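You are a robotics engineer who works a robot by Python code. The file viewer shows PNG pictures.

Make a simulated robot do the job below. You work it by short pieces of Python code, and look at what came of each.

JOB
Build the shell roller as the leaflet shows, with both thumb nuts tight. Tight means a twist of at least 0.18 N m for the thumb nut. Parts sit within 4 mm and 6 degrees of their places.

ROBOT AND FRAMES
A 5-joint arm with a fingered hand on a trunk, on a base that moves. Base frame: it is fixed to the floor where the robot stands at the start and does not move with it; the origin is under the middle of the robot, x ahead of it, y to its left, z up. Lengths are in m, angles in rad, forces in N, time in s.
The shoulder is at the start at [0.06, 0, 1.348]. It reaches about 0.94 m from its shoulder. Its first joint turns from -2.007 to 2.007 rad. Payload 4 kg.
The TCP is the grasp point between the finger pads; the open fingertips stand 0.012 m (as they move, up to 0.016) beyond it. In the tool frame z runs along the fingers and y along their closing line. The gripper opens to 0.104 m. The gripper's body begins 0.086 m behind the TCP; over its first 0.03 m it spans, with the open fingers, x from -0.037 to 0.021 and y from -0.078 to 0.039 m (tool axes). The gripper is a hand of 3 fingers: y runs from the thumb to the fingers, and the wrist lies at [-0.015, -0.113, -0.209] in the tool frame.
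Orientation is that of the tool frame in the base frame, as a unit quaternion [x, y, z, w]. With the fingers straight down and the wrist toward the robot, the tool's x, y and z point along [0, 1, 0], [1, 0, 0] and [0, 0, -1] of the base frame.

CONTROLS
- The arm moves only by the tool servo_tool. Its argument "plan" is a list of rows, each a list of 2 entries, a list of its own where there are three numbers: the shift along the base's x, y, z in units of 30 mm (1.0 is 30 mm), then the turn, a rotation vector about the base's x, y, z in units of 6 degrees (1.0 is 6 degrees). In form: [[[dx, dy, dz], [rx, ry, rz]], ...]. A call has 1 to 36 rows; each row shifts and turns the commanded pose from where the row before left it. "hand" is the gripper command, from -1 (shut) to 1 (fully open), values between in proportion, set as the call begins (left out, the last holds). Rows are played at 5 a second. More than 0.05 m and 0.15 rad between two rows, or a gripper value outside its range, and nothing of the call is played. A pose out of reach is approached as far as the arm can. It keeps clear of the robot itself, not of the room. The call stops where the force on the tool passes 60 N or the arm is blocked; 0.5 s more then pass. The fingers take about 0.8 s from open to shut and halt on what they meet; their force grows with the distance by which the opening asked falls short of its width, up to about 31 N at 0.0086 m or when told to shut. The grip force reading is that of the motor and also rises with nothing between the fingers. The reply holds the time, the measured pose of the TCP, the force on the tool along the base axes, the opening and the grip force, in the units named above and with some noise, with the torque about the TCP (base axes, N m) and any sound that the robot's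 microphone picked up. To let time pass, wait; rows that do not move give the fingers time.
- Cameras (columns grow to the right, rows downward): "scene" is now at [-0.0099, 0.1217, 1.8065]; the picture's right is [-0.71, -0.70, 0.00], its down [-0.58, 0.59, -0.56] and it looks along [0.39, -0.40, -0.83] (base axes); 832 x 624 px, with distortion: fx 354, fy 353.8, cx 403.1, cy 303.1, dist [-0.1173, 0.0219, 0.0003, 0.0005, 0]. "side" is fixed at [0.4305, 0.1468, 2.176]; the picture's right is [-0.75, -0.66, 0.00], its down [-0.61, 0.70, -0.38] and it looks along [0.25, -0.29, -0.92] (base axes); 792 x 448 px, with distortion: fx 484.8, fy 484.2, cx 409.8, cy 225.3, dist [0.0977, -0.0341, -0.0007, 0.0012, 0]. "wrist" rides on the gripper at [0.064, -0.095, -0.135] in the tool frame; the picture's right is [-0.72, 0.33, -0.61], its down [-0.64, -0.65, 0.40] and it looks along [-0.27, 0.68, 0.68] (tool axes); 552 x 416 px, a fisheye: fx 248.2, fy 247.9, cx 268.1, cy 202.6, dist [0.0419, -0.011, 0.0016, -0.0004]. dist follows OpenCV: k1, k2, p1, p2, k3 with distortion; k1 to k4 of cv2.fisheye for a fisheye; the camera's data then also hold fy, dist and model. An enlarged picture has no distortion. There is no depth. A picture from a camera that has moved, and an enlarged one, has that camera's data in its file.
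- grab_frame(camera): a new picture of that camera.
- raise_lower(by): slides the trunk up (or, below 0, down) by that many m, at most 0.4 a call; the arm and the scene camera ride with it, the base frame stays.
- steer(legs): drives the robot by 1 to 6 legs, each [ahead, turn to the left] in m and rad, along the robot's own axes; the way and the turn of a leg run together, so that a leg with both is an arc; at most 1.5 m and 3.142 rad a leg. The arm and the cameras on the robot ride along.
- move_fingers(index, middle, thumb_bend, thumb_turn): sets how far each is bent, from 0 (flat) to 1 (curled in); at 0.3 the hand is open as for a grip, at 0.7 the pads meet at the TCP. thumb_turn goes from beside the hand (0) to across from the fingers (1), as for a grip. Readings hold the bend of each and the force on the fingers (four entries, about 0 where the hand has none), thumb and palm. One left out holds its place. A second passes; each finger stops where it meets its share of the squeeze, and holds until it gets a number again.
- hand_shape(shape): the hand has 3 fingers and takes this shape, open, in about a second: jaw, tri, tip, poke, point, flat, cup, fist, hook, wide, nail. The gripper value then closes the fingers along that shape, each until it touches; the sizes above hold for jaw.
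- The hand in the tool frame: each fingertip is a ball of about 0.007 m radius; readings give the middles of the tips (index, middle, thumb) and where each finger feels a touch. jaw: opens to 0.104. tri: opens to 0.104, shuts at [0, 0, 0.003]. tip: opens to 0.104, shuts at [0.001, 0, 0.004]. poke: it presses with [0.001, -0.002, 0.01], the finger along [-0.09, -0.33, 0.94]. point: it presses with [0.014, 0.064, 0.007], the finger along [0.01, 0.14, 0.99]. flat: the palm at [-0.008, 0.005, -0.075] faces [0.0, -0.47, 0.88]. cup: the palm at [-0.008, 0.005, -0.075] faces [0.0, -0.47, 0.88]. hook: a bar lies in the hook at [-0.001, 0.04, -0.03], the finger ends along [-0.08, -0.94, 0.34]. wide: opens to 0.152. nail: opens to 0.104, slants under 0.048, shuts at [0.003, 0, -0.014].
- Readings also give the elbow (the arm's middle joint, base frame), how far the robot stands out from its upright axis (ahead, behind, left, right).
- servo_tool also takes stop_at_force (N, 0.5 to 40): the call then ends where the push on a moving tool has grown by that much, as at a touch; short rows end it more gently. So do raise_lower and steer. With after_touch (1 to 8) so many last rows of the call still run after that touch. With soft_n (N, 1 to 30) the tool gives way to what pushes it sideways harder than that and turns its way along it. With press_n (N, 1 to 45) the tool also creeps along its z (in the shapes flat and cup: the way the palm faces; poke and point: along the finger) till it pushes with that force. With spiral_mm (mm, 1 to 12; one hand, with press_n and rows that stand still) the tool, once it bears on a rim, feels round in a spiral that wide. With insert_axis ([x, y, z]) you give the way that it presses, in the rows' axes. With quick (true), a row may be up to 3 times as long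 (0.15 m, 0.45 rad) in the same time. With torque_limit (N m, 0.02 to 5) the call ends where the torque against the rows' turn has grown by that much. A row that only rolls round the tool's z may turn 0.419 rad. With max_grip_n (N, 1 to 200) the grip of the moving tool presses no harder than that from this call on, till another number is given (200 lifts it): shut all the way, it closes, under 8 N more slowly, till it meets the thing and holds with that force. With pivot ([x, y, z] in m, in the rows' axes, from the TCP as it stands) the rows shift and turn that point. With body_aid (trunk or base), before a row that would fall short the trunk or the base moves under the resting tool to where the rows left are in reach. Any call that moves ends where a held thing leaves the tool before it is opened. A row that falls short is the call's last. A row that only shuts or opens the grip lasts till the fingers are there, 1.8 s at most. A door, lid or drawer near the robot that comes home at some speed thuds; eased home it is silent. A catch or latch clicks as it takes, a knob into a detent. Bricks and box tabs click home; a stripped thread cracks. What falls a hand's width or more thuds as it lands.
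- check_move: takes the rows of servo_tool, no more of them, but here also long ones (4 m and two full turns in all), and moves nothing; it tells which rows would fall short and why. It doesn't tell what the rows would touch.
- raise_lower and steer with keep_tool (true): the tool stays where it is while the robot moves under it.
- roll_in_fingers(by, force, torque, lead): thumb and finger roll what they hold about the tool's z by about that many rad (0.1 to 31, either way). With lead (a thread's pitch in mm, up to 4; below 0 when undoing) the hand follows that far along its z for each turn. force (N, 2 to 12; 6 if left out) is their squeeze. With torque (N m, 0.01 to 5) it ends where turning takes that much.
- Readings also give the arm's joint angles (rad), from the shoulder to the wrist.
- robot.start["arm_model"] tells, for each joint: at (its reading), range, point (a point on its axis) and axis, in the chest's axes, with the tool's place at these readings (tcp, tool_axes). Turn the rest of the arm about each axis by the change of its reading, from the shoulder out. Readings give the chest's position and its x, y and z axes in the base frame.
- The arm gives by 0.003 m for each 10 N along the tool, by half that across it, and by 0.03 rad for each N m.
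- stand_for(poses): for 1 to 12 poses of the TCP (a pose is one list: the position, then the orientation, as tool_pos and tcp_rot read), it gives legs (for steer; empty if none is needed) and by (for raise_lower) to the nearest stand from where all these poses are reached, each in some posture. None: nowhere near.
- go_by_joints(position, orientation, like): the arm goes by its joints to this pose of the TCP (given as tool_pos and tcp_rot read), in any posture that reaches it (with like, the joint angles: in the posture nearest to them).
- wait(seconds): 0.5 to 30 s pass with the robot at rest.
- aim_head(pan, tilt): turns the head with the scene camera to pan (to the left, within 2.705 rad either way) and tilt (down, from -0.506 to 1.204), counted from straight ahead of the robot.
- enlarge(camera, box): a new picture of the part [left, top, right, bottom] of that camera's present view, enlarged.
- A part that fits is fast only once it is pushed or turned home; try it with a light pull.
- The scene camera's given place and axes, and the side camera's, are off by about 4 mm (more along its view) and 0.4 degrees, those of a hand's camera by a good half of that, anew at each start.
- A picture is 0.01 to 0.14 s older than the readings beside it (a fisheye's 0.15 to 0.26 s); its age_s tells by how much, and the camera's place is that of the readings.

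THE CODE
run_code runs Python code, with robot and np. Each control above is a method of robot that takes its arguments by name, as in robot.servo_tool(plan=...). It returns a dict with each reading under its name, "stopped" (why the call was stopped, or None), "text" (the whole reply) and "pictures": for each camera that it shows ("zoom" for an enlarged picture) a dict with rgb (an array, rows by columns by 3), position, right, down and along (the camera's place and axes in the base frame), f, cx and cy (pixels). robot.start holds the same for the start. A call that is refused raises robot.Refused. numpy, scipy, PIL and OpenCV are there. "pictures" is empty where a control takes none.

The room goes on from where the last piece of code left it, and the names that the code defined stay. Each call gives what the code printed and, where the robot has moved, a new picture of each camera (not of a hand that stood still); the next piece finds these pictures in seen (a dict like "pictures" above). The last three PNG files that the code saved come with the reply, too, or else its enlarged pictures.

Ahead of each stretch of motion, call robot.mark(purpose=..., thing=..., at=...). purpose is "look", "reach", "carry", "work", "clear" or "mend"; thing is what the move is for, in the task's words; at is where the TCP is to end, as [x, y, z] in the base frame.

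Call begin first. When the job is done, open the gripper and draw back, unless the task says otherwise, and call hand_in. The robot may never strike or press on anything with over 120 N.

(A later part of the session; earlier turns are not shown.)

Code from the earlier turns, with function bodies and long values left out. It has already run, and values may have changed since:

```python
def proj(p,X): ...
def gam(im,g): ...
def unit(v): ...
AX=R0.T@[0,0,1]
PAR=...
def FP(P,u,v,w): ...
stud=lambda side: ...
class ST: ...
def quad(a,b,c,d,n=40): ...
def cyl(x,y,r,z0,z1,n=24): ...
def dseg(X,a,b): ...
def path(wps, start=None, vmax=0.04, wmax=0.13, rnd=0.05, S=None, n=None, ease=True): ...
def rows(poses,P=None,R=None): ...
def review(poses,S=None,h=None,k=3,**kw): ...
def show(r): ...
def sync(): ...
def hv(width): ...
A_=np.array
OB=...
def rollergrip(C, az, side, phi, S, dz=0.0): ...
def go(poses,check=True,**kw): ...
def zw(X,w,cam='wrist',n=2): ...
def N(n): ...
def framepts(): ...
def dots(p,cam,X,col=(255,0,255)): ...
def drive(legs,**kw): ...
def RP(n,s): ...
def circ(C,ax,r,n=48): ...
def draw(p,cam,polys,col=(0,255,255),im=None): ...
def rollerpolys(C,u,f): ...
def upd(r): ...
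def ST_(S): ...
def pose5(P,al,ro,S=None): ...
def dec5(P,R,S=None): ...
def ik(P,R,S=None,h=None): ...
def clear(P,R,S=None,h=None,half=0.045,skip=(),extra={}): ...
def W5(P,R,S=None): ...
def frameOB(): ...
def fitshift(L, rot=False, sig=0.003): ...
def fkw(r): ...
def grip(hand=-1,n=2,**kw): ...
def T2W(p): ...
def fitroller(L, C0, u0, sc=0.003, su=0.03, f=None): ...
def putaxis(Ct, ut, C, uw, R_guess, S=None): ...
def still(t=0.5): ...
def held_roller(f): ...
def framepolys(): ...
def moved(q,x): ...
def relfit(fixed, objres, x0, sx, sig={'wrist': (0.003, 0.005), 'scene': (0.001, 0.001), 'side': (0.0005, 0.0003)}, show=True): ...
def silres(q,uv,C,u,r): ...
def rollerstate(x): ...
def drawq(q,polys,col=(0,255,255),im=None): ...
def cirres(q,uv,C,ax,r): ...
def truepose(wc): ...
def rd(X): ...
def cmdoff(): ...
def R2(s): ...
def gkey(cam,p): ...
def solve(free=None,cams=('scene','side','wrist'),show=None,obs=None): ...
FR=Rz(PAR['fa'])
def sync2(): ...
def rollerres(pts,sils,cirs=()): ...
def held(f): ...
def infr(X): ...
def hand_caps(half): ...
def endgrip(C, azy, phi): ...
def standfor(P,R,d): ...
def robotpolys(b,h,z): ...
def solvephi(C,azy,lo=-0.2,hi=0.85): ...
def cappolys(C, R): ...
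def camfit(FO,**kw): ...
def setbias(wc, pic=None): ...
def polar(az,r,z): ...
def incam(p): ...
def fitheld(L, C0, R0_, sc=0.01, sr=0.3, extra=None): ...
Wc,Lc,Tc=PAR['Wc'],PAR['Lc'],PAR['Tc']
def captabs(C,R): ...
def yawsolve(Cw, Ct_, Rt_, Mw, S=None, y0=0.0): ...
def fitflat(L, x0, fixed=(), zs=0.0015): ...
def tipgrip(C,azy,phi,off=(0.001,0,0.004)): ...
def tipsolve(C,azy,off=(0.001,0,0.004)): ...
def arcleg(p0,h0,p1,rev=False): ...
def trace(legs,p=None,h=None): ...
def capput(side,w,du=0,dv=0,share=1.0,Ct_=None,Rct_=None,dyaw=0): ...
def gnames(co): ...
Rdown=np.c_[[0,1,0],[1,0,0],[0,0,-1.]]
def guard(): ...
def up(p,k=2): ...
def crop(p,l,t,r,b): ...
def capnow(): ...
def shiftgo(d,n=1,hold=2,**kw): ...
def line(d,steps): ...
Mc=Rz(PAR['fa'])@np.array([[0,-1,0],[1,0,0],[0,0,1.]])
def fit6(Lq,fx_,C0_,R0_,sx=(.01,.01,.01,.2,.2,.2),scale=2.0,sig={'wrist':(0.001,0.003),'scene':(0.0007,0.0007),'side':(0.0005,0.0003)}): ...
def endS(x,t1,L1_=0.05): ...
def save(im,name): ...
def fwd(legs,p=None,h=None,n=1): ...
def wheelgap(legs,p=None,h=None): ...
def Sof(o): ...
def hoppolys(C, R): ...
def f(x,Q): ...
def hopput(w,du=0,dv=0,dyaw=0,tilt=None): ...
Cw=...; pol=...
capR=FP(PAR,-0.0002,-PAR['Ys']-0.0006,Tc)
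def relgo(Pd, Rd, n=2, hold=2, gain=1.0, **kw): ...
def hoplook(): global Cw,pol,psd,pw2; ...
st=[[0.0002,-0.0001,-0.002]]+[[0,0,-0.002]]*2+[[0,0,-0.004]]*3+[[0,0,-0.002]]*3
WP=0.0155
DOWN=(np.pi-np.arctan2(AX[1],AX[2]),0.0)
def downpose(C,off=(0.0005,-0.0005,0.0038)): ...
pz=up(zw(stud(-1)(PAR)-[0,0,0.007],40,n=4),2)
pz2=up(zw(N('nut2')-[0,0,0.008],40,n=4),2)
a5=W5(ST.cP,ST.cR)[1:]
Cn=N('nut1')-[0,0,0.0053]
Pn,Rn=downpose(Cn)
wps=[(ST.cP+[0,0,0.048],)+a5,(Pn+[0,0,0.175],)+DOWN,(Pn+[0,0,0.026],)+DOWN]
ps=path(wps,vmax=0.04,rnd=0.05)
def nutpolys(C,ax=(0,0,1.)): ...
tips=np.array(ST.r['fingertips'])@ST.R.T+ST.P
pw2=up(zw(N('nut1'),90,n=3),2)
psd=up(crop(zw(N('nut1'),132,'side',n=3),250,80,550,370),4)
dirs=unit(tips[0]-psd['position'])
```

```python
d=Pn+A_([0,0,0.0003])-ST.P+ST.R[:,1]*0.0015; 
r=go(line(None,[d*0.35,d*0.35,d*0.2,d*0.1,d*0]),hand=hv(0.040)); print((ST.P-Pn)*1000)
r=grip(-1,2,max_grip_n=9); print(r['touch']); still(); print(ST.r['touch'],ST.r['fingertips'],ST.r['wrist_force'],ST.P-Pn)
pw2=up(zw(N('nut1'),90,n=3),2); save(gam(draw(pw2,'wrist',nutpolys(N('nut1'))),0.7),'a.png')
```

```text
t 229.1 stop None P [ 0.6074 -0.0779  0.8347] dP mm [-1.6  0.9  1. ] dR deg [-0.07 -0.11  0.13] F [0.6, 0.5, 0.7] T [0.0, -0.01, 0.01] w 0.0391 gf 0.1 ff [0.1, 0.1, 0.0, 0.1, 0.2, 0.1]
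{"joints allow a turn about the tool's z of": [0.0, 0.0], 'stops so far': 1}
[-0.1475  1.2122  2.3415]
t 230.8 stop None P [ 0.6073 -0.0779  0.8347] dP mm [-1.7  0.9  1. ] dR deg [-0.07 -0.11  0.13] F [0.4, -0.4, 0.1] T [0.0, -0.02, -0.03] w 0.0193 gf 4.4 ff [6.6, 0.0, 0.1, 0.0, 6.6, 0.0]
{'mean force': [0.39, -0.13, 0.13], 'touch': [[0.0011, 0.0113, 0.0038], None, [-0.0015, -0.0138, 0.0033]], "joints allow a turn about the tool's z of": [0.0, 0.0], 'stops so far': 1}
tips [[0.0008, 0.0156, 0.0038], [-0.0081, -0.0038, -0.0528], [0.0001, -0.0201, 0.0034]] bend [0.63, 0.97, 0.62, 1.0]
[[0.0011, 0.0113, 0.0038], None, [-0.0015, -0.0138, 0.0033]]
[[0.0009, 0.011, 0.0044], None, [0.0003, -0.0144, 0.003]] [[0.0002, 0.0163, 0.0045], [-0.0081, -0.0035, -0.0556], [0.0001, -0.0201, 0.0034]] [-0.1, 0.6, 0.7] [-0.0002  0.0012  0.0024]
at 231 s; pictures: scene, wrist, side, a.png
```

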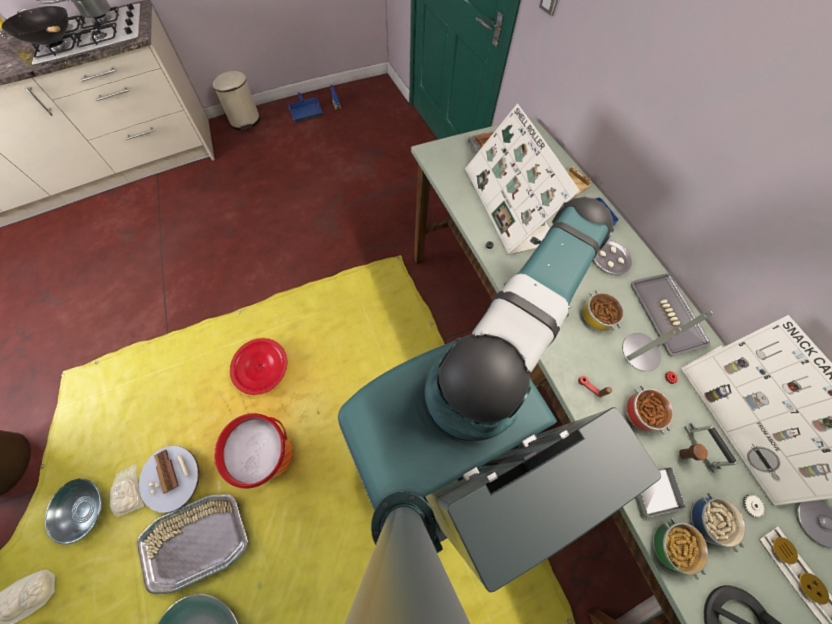

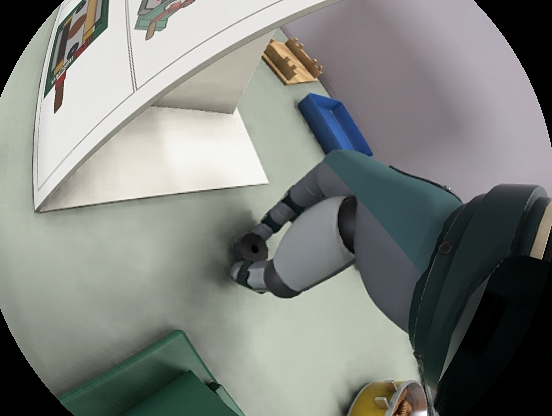

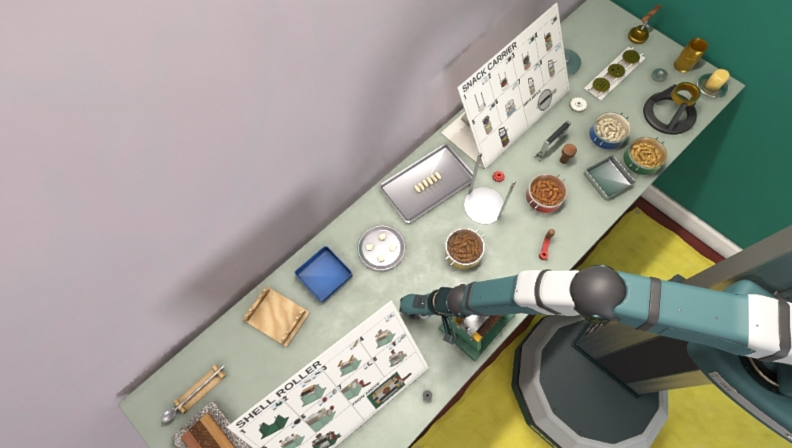

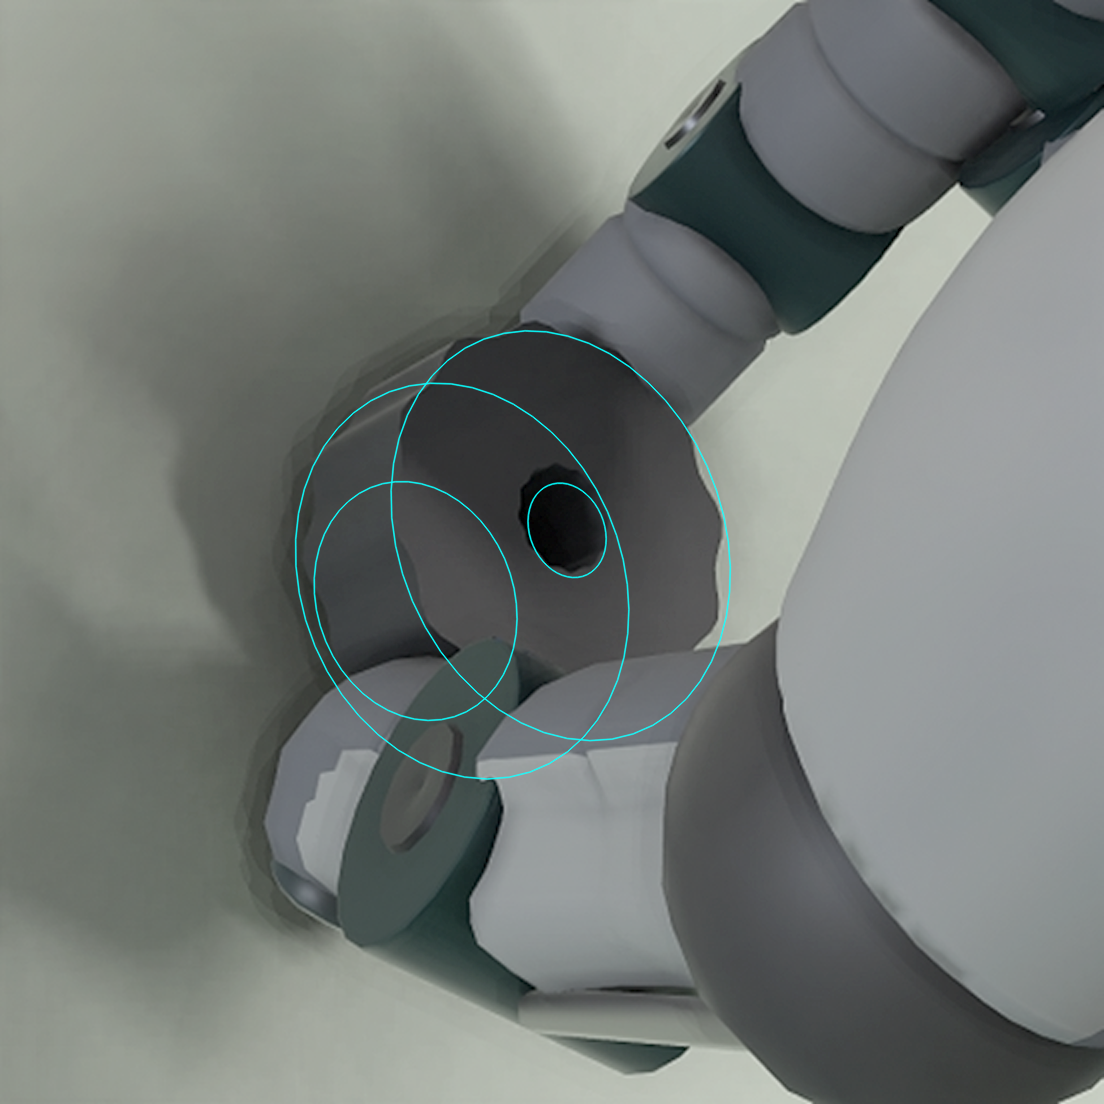

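```python
Cnt=A_([0.0005,-0.0017,0.0008])   # nut's top centre in the tool
def nutput(side,w): return downpose(FP(PAR,0,side*PAR['Ys'],w),Cnt)
Pa,Ra=nutput(-1,0.030+0.017+0.005)
robot.mark(purpose='carry',thing='first thumb nut',at=nutput(-1,0.045)[0].tolist())
wps=[(ST.cP+[0,0,0.16],)+DOWN,(A_([0.53,-0.19,1.04]),)+DOWN,(Pa+[0,0,0.05],)+DOWN,(Pa,)+DOWN]
ps=path(wps,vmax=0.038,rnd=0.05); review(ps)
r=go(ps+[ps[-1]]*2); still(); print(ST.r['touch'],ST.r['fingertips'],ST.r['wrist_force'])
def nutlook(side,wz=100):
    global Cw,psd,pw2,pol
    Cw=ST.P+ST.R@Cnt; print('nut top',infr(Cw),'axis',FR.T@-ST.R[:,2])
    pol=nutpolys(Cw,-ST.R[:,2])+[circ(stud(side)(PAR),[0,0,1],0.002),circ(FP(PAR,0,side*PAR['Ys'],WP),[0,0,1],0.003)]
    pw2=up(zw(Cw-[0,0,0.018],wz,n=3),2); save(gam(draw(pw2,'wrist',pol),0.7),'a.png')
    psd=up(crop(zw(Cw-[0,0,0.015],132,'side',n=3),280,110,520,340),5); save(gam(draw(psd,'side',pol),0.8),'b.png'); save(gam(pw2['rgb'],0.7),'c.png')
nutlook(-1)
```

```text
14 rows; clear [(0.016, 'table', 'f1t', 0), (0.021, 'hopper', 'wrist', 0), (0.029, 'caps', 'neck', 0)]
 q min [ 1.11  0.73  1.11 -0.54 -0.    0.38] max [ 1.29  1.49  2.2  -0.06  0.    0.63]
t 234.6 stop None P [ 0.4631 -0.2399  0.9815] dP mm [-0.4  3.  -1.2] dR deg [ 0.27 -0.21  0.  ] F [-0.3, 0.0, -0.3] T [0.01, 0.0, 0.05] w 0.0198 gf 4.0 ff [4.0, 0.0, 0.0, 0.0, 4.0, 0.0]
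{'mean force': [0.37, 0.14, -0.59], 'touch': [[0.0016, 0.0111, 0.0039], None, [0.0001, -0.0144, 0.0026]], "joints allow a turn about the tool's z of": [0.0, 0.0], 'stops so far': 1}
[[0.001, 0.0106, 0.0041], None, [0.0003, -0.0144, 0.0033]] [[0.0002, 0.0163, 0.0045], [-0.0092, -0.0032, -0.0565], [0.0001, -0.0201, 0.0034]] [0.0, 0.3, -1.0]
nut top [-0.0004 -0.058   0.051 ] axis [-0.0034 -0.0049  1.    ]
at 235 s; pictures: scene, wrist, side, a.png, b.png, c.png
```

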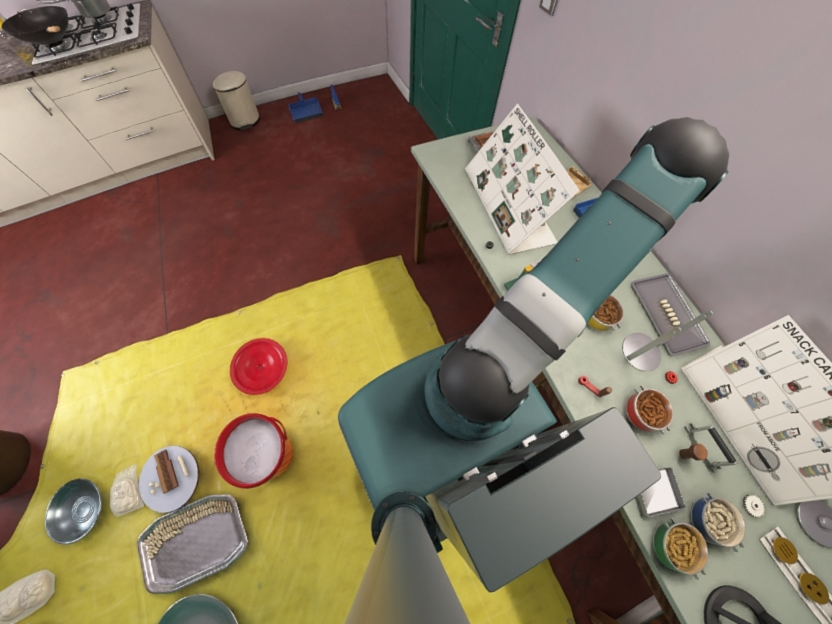

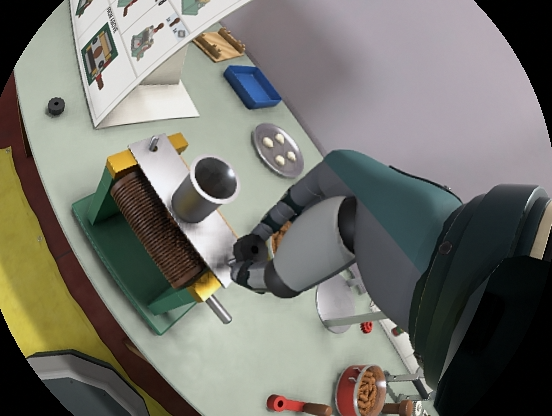

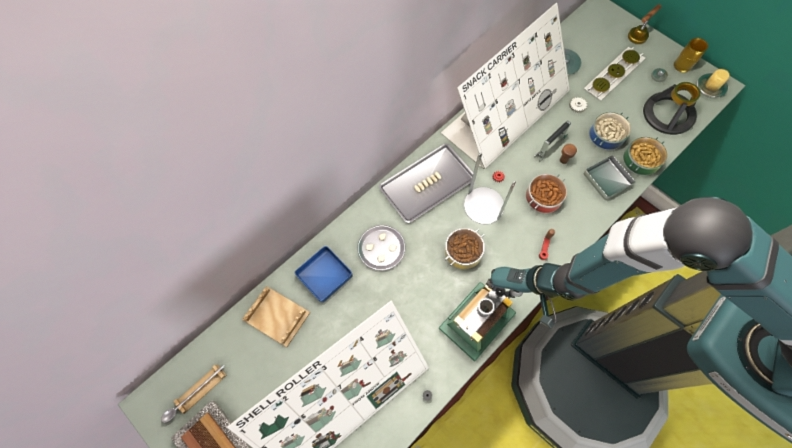

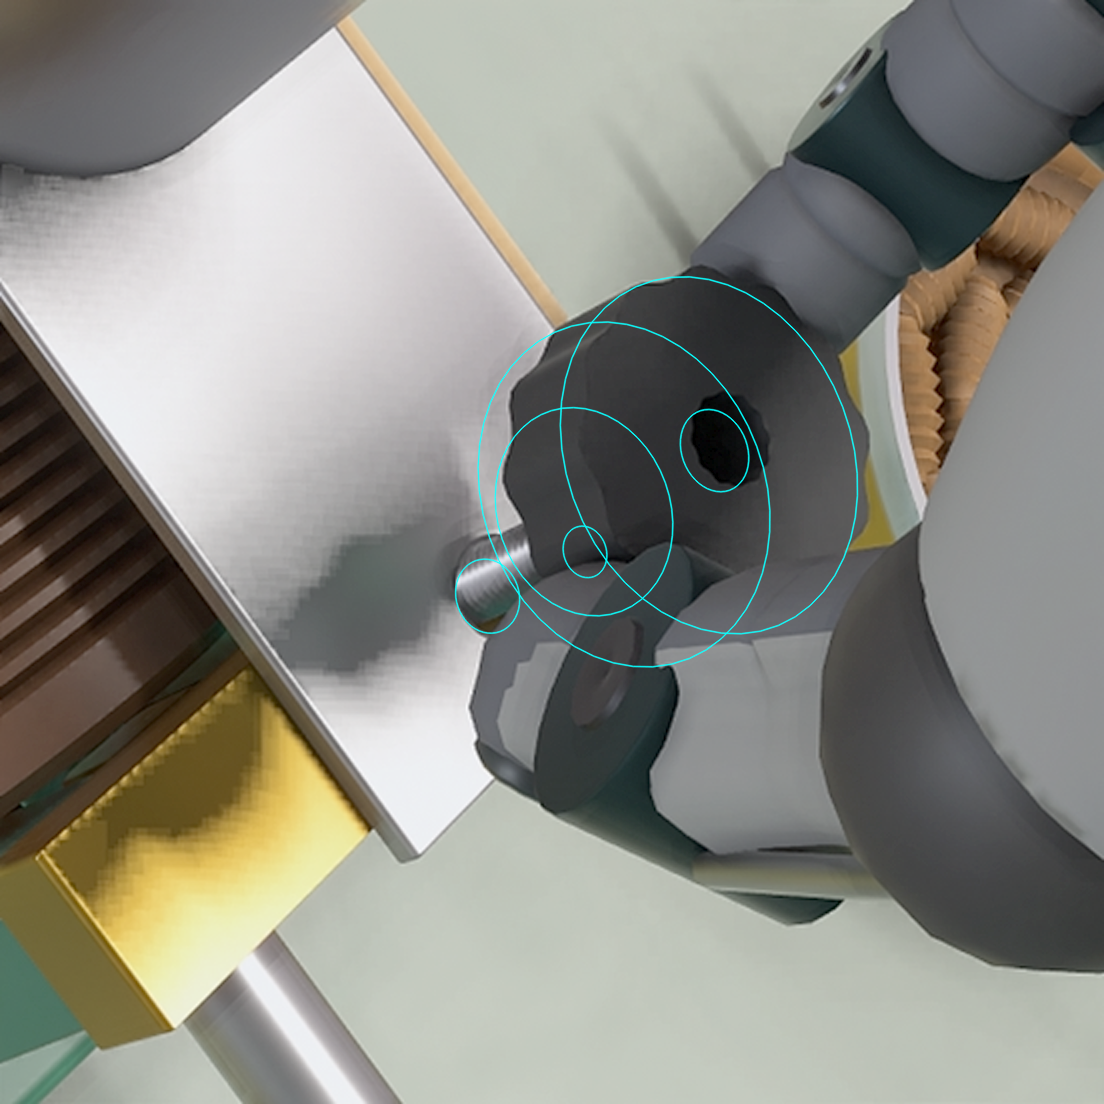

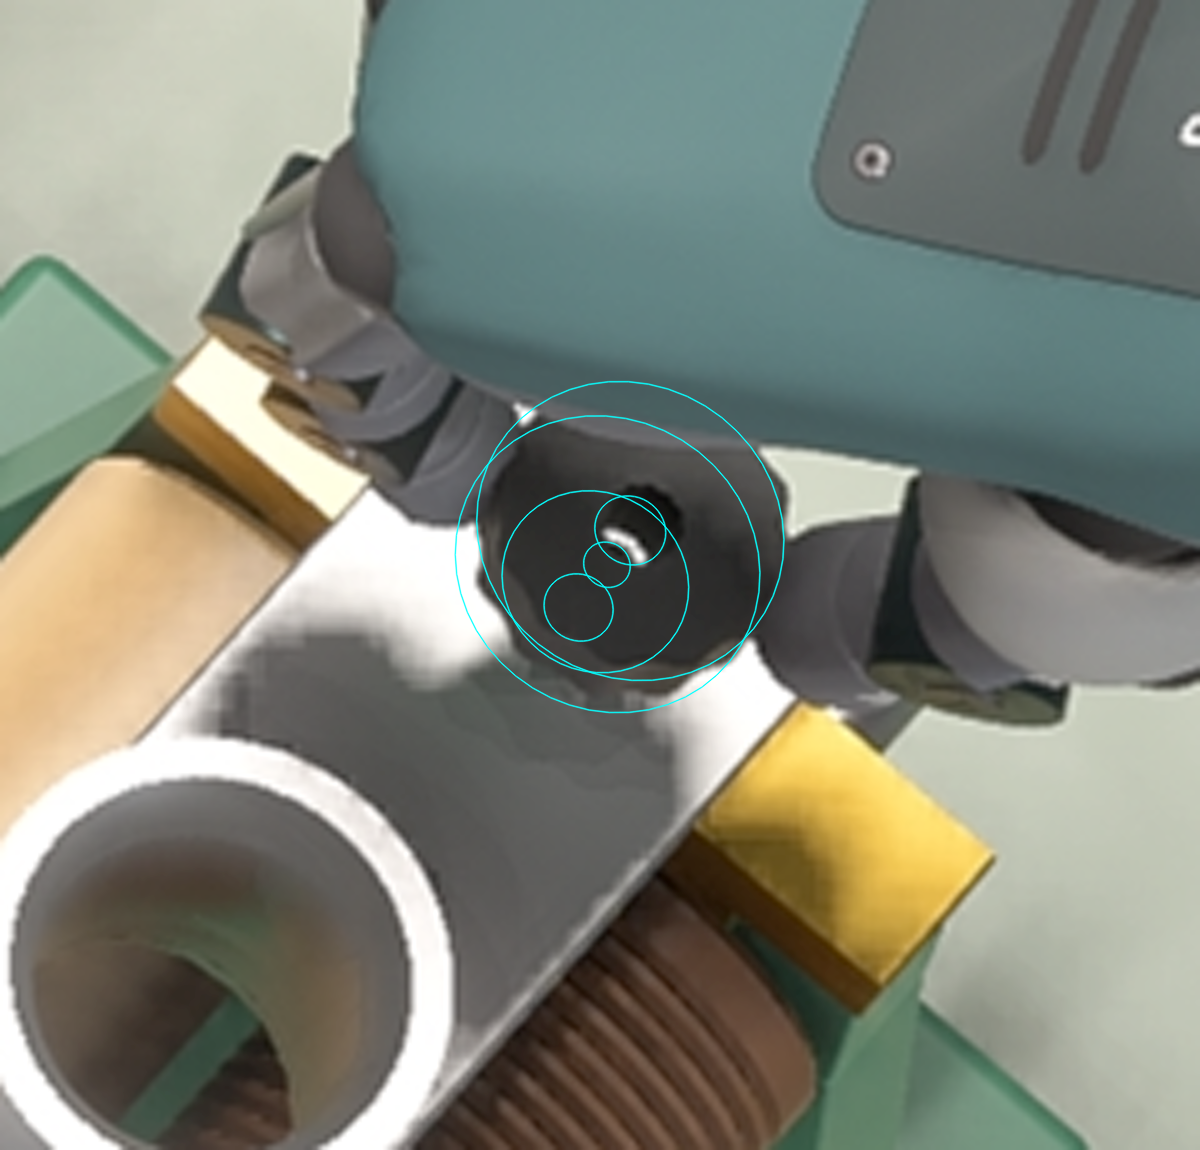

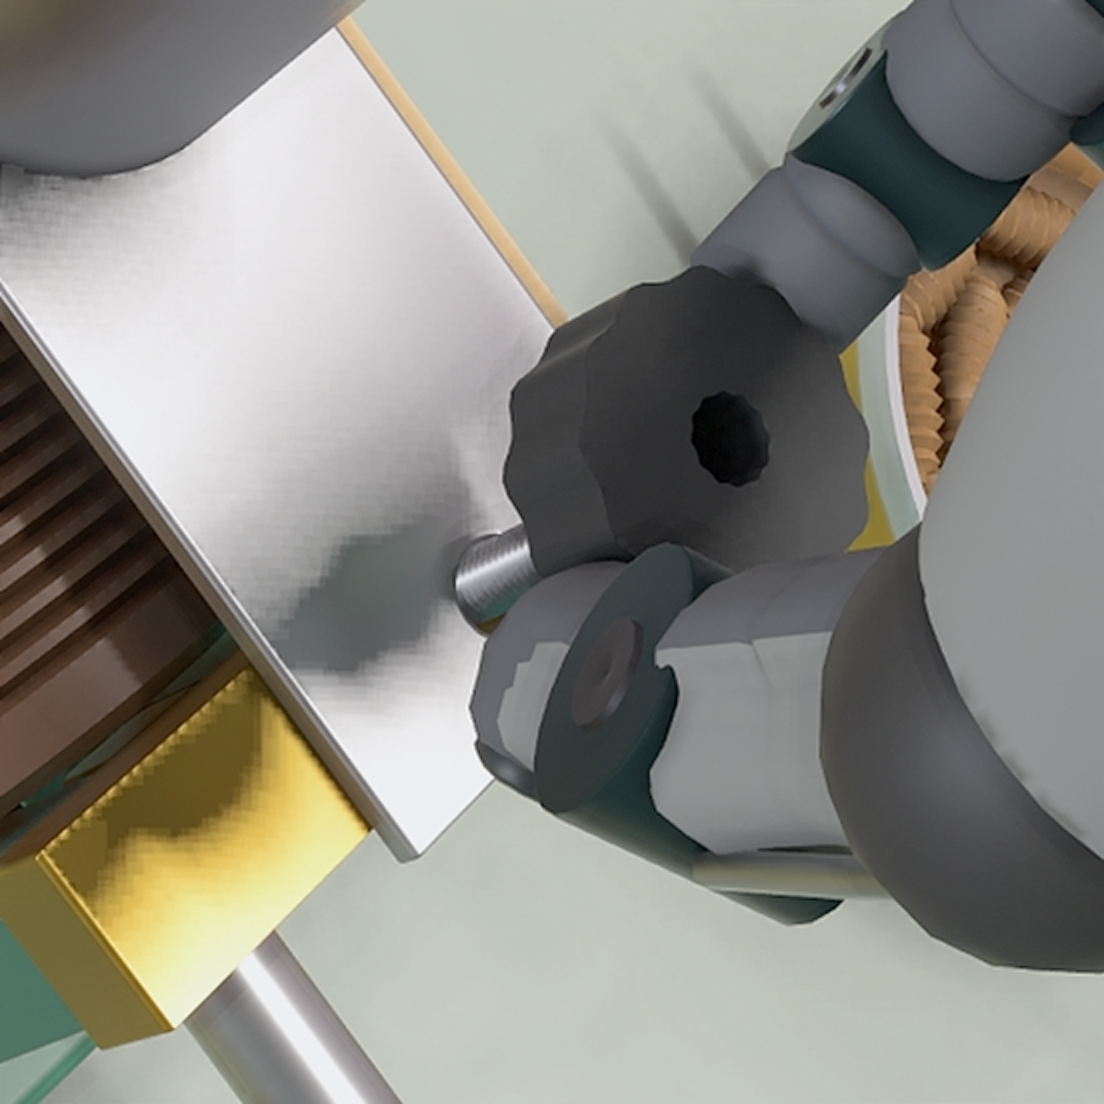

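```python
def nutfit(uw,us,fx_,extra=()):
    def f(x,Q):
        r=[(proj(Q('wrist',pw2),Cw+x)-uw)/1.5]
        if us is not None: r.append((proj(Q('side',psd),Cw+x)-us)/1.5)
        return np.concatenate(r)
    x,wc,Q=relfit(fx_,f,np.zeros(3),A_([.004,.004,.0015]),sig={'wrist':(0.0015,0.003),'scene':(0.0007,0.0007),'side':(0.0005,0.0003)})
    return Cw+x
fx_=[('wrist',pw2,(38,857),capR+Mc@[Wc,Lc,0]),('wrist',pw2,(172,1028),capR+Mc@[-Wc,Lc,0]),('wrist',pw2,(486,588),FP(PAR,0,-PAR['Ys'],WP)),('side',psd,(995,857),capR+Mc@[-Wc,Lc,0]),('side',psd,(882,982),capR+Mc@[Wc,Lc,0])]
Cf=nutfit((730,438),(643,523),fx_); print(infr(Cf)); Cnt=ST.R.T@(Cf-ST.P); print(Cnt)
```

```text
fixed res [ 2.  0. -2.  2.  0. -3. -1. -2.  1.  2.]
obj res [-1.  0. -0. -1.]
x [-0.3 -0.4  2. ] sd [0.3 0.3 0.6]
wrist cam [-1.1 -0.5  0.8 -0.4 -0.1  0.6] scene [ 0. -0.  0. -0. -0. -0.]
[-0.0007 -0.0584  0.0529]
[ 0.0002 -0.002  -0.0012]
at 235 s; pictures: none, as the robot has not moved
```

```python
e=A_([0,-PAR['Ys'],0.0492])-infr(Cf); r=shiftgo(FR@e,1,3); nutlook(-1)
```

```text
t 236.0 stop None P [ 0.4635 -0.2436  0.9779] dP mm [-0.6  1.9 -1.1] dR deg [-0.05 -0.26  0.16] F [0.6, -0.6, -0.6] T [0.0, 0.04, -0.02] w 0.0198 gf 4.2 ff [4.1, 0.0, 0.1, 0.0, 4.1, 0.0]
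{'mean force': [0.03, -0.28, -0.32], 'touch': [[0.0001, 0.011, 0.0041], None, [0.0001, -0.0143, 0.0024]], "joints allow a turn about the tool's z of": [0.0, 0.0], 'stops so far': 1}
nut top [-0.0002 -0.0621  0.0491] axis [-0.0044  0.0007  1.    ]
at 236 s; pictures: scene, wrist, side, a.png, b.png, c.png
```

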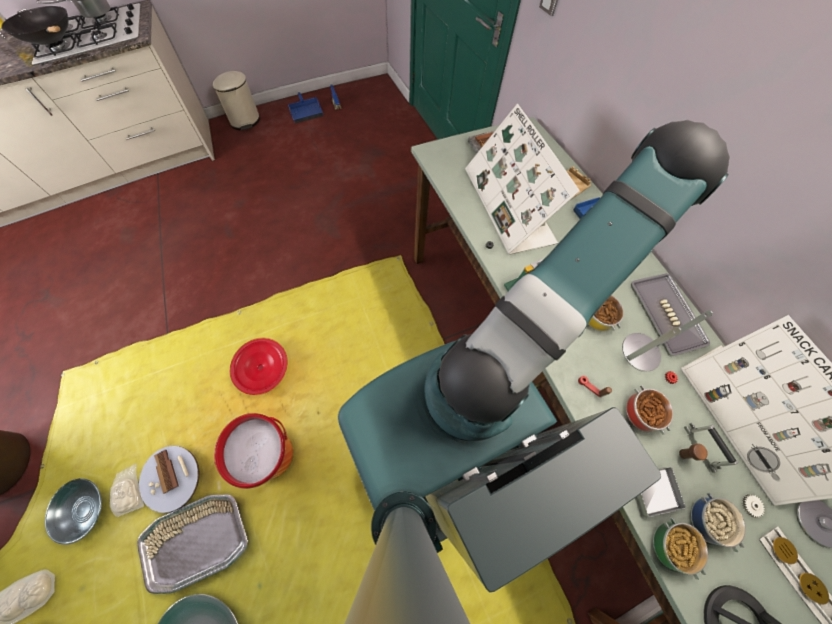

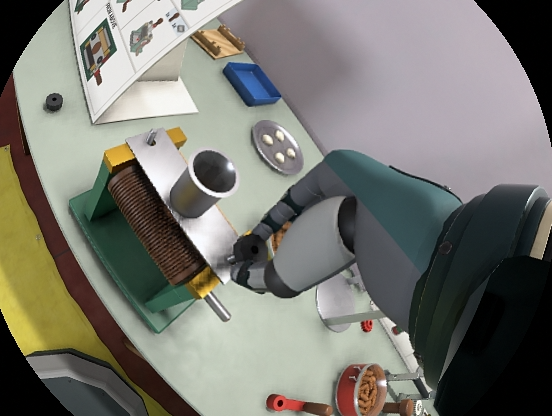

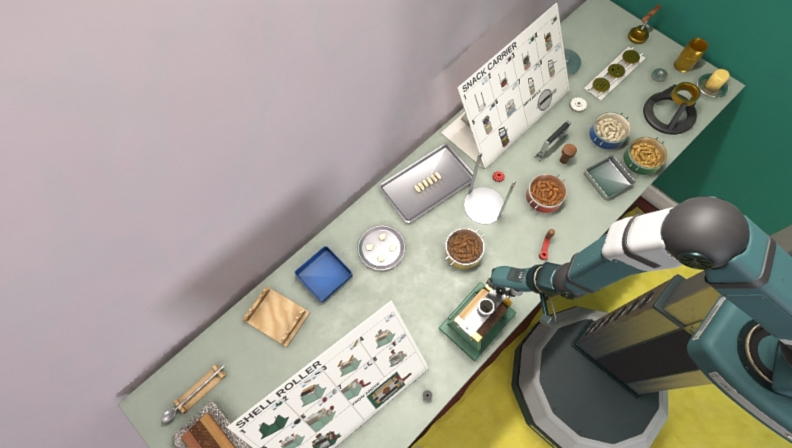

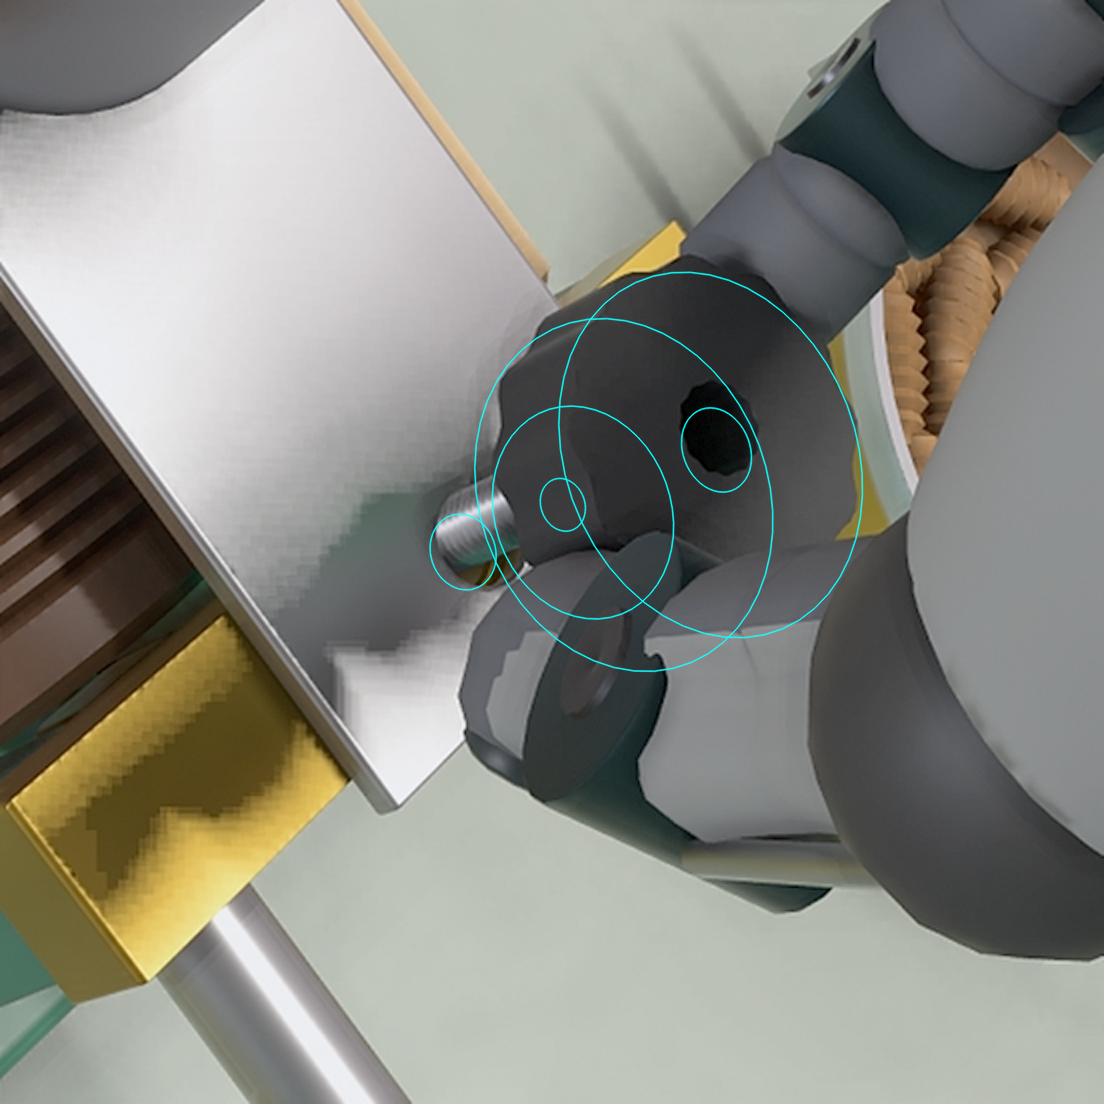

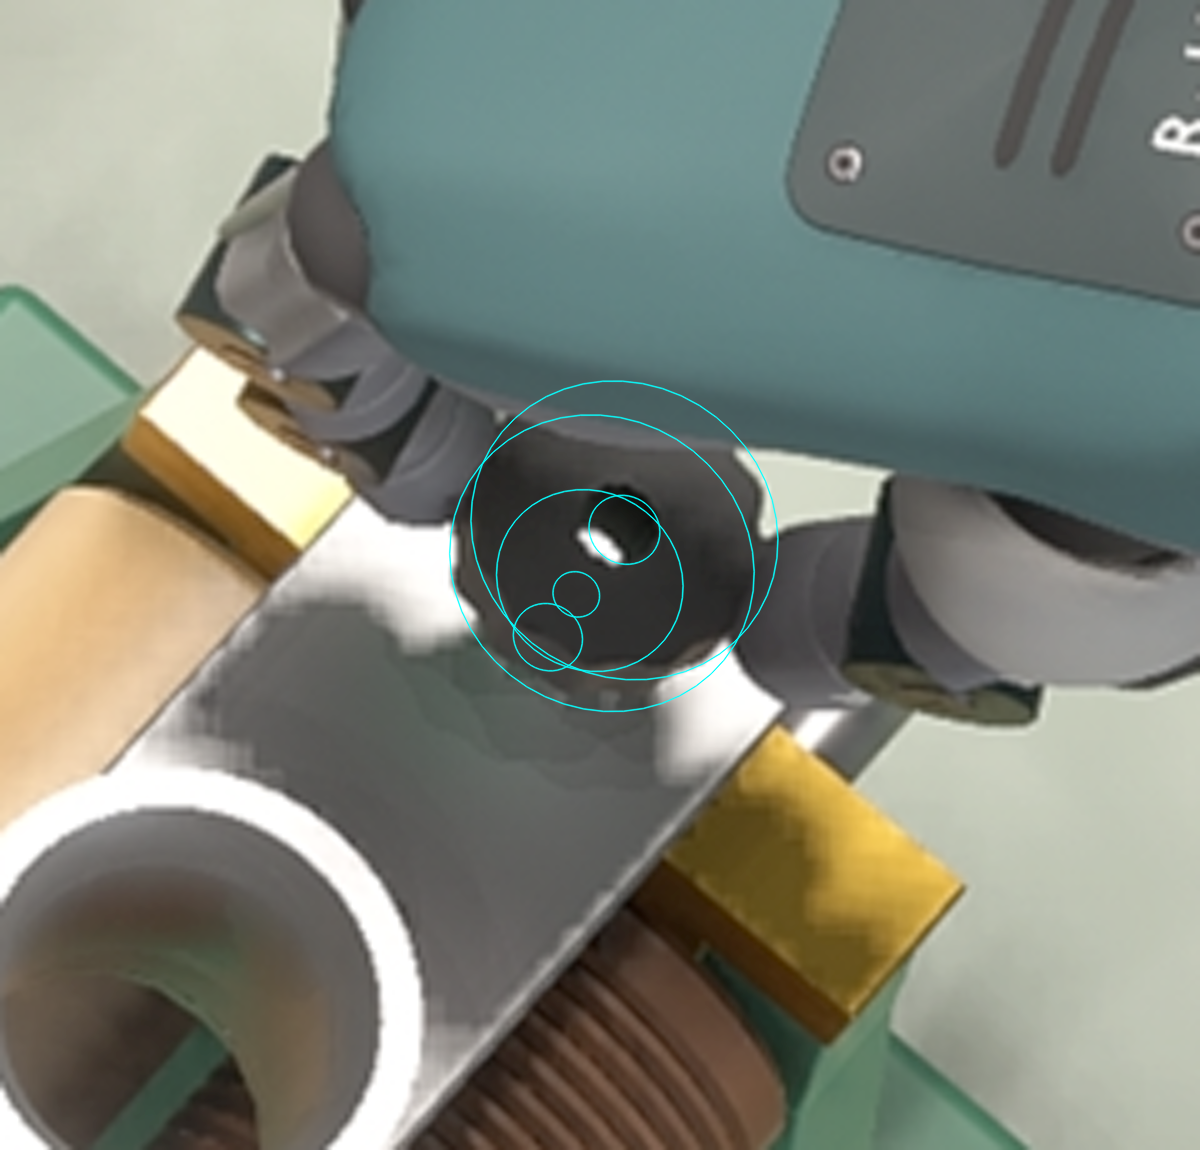

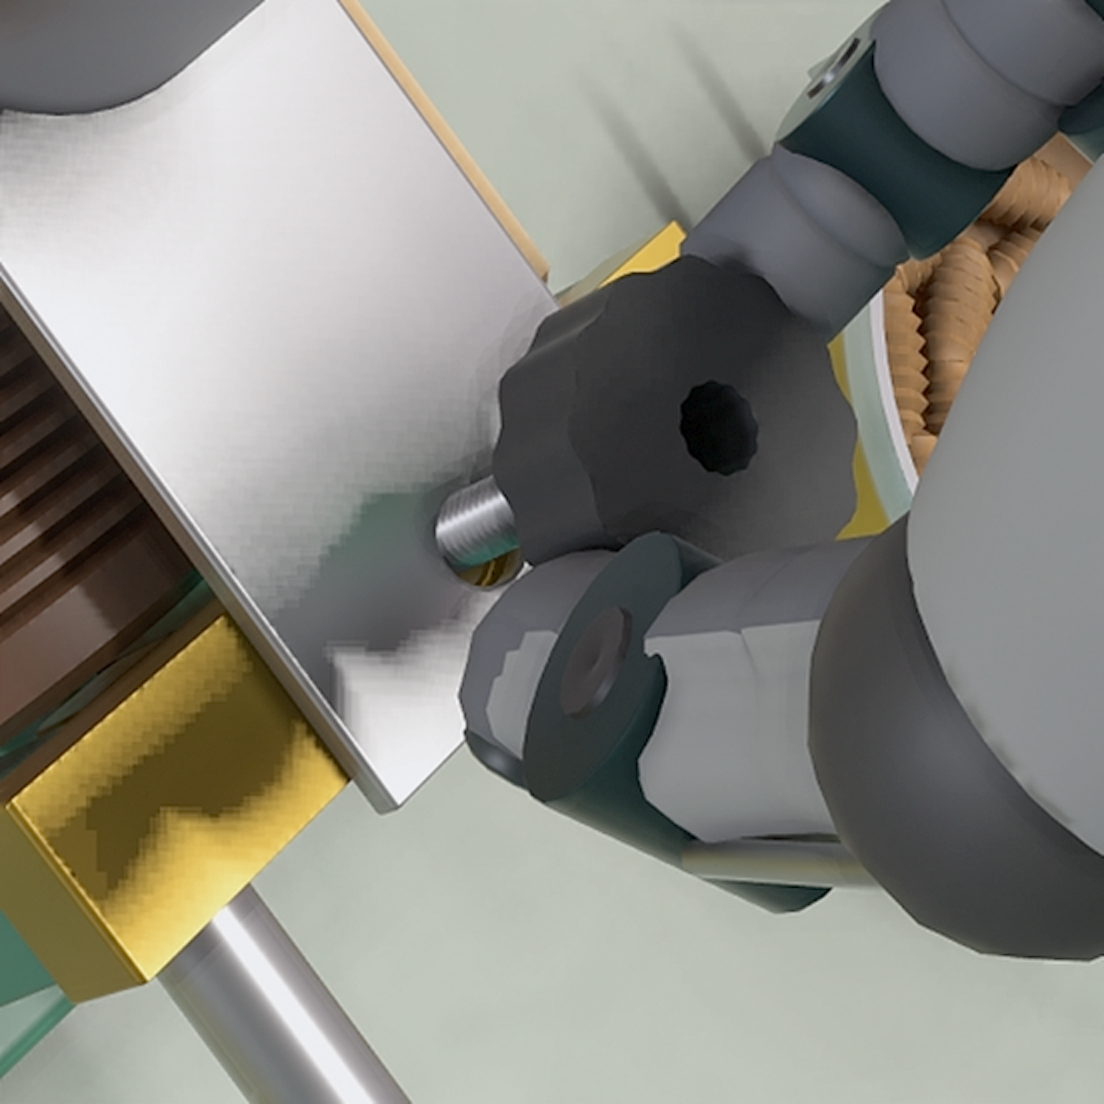

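```python
st=[list(FR@[-0.0006,0.0013,-0.0005]),[0,0,-0.0005]]+[[0,0,-0.001]]*8
r=go(line(None,st),stop_at_force=2.0); still(); print(ST.r['wrist_force'],ST.r['touch'],ST.r['finger forces']); nutlook(-1)
```

```text
t 238.2 stop None P [ 0.4627 -0.2437  0.9701] dP mm [-0.8  0.5  0.1] dR deg [ 0.18 -0.14  0.15] F [-0.7, 0.5, -1.4] T [0.0, 0.0, 0.01] w 0.021 gf 4.1 ff [3.9, 0.0, 0.0, 0.0, 3.8, 0.0]
{'touch': [[0.0006, 0.0118, 0.0037], None, [-0.0001, -0.0135, 0.0034]], "joints allow a turn about the tool's z of": [0.0, 0.0], 'stops so far': 1}
[-0.3, 0.4, -0.6] [[0.0013, 0.0119, 0.0034], None, [0.0009, -0.0129, 0.0024]] [3.8, 0.0, 0.0, 0.0, 3.9, 0.1]
nut top [-0.0011 -0.0623  0.0414] axis [-0.0023 -0.0033  1.    ]
at 239 s; pictures: scene, wrist, side, a.png, b.png, c.png
```

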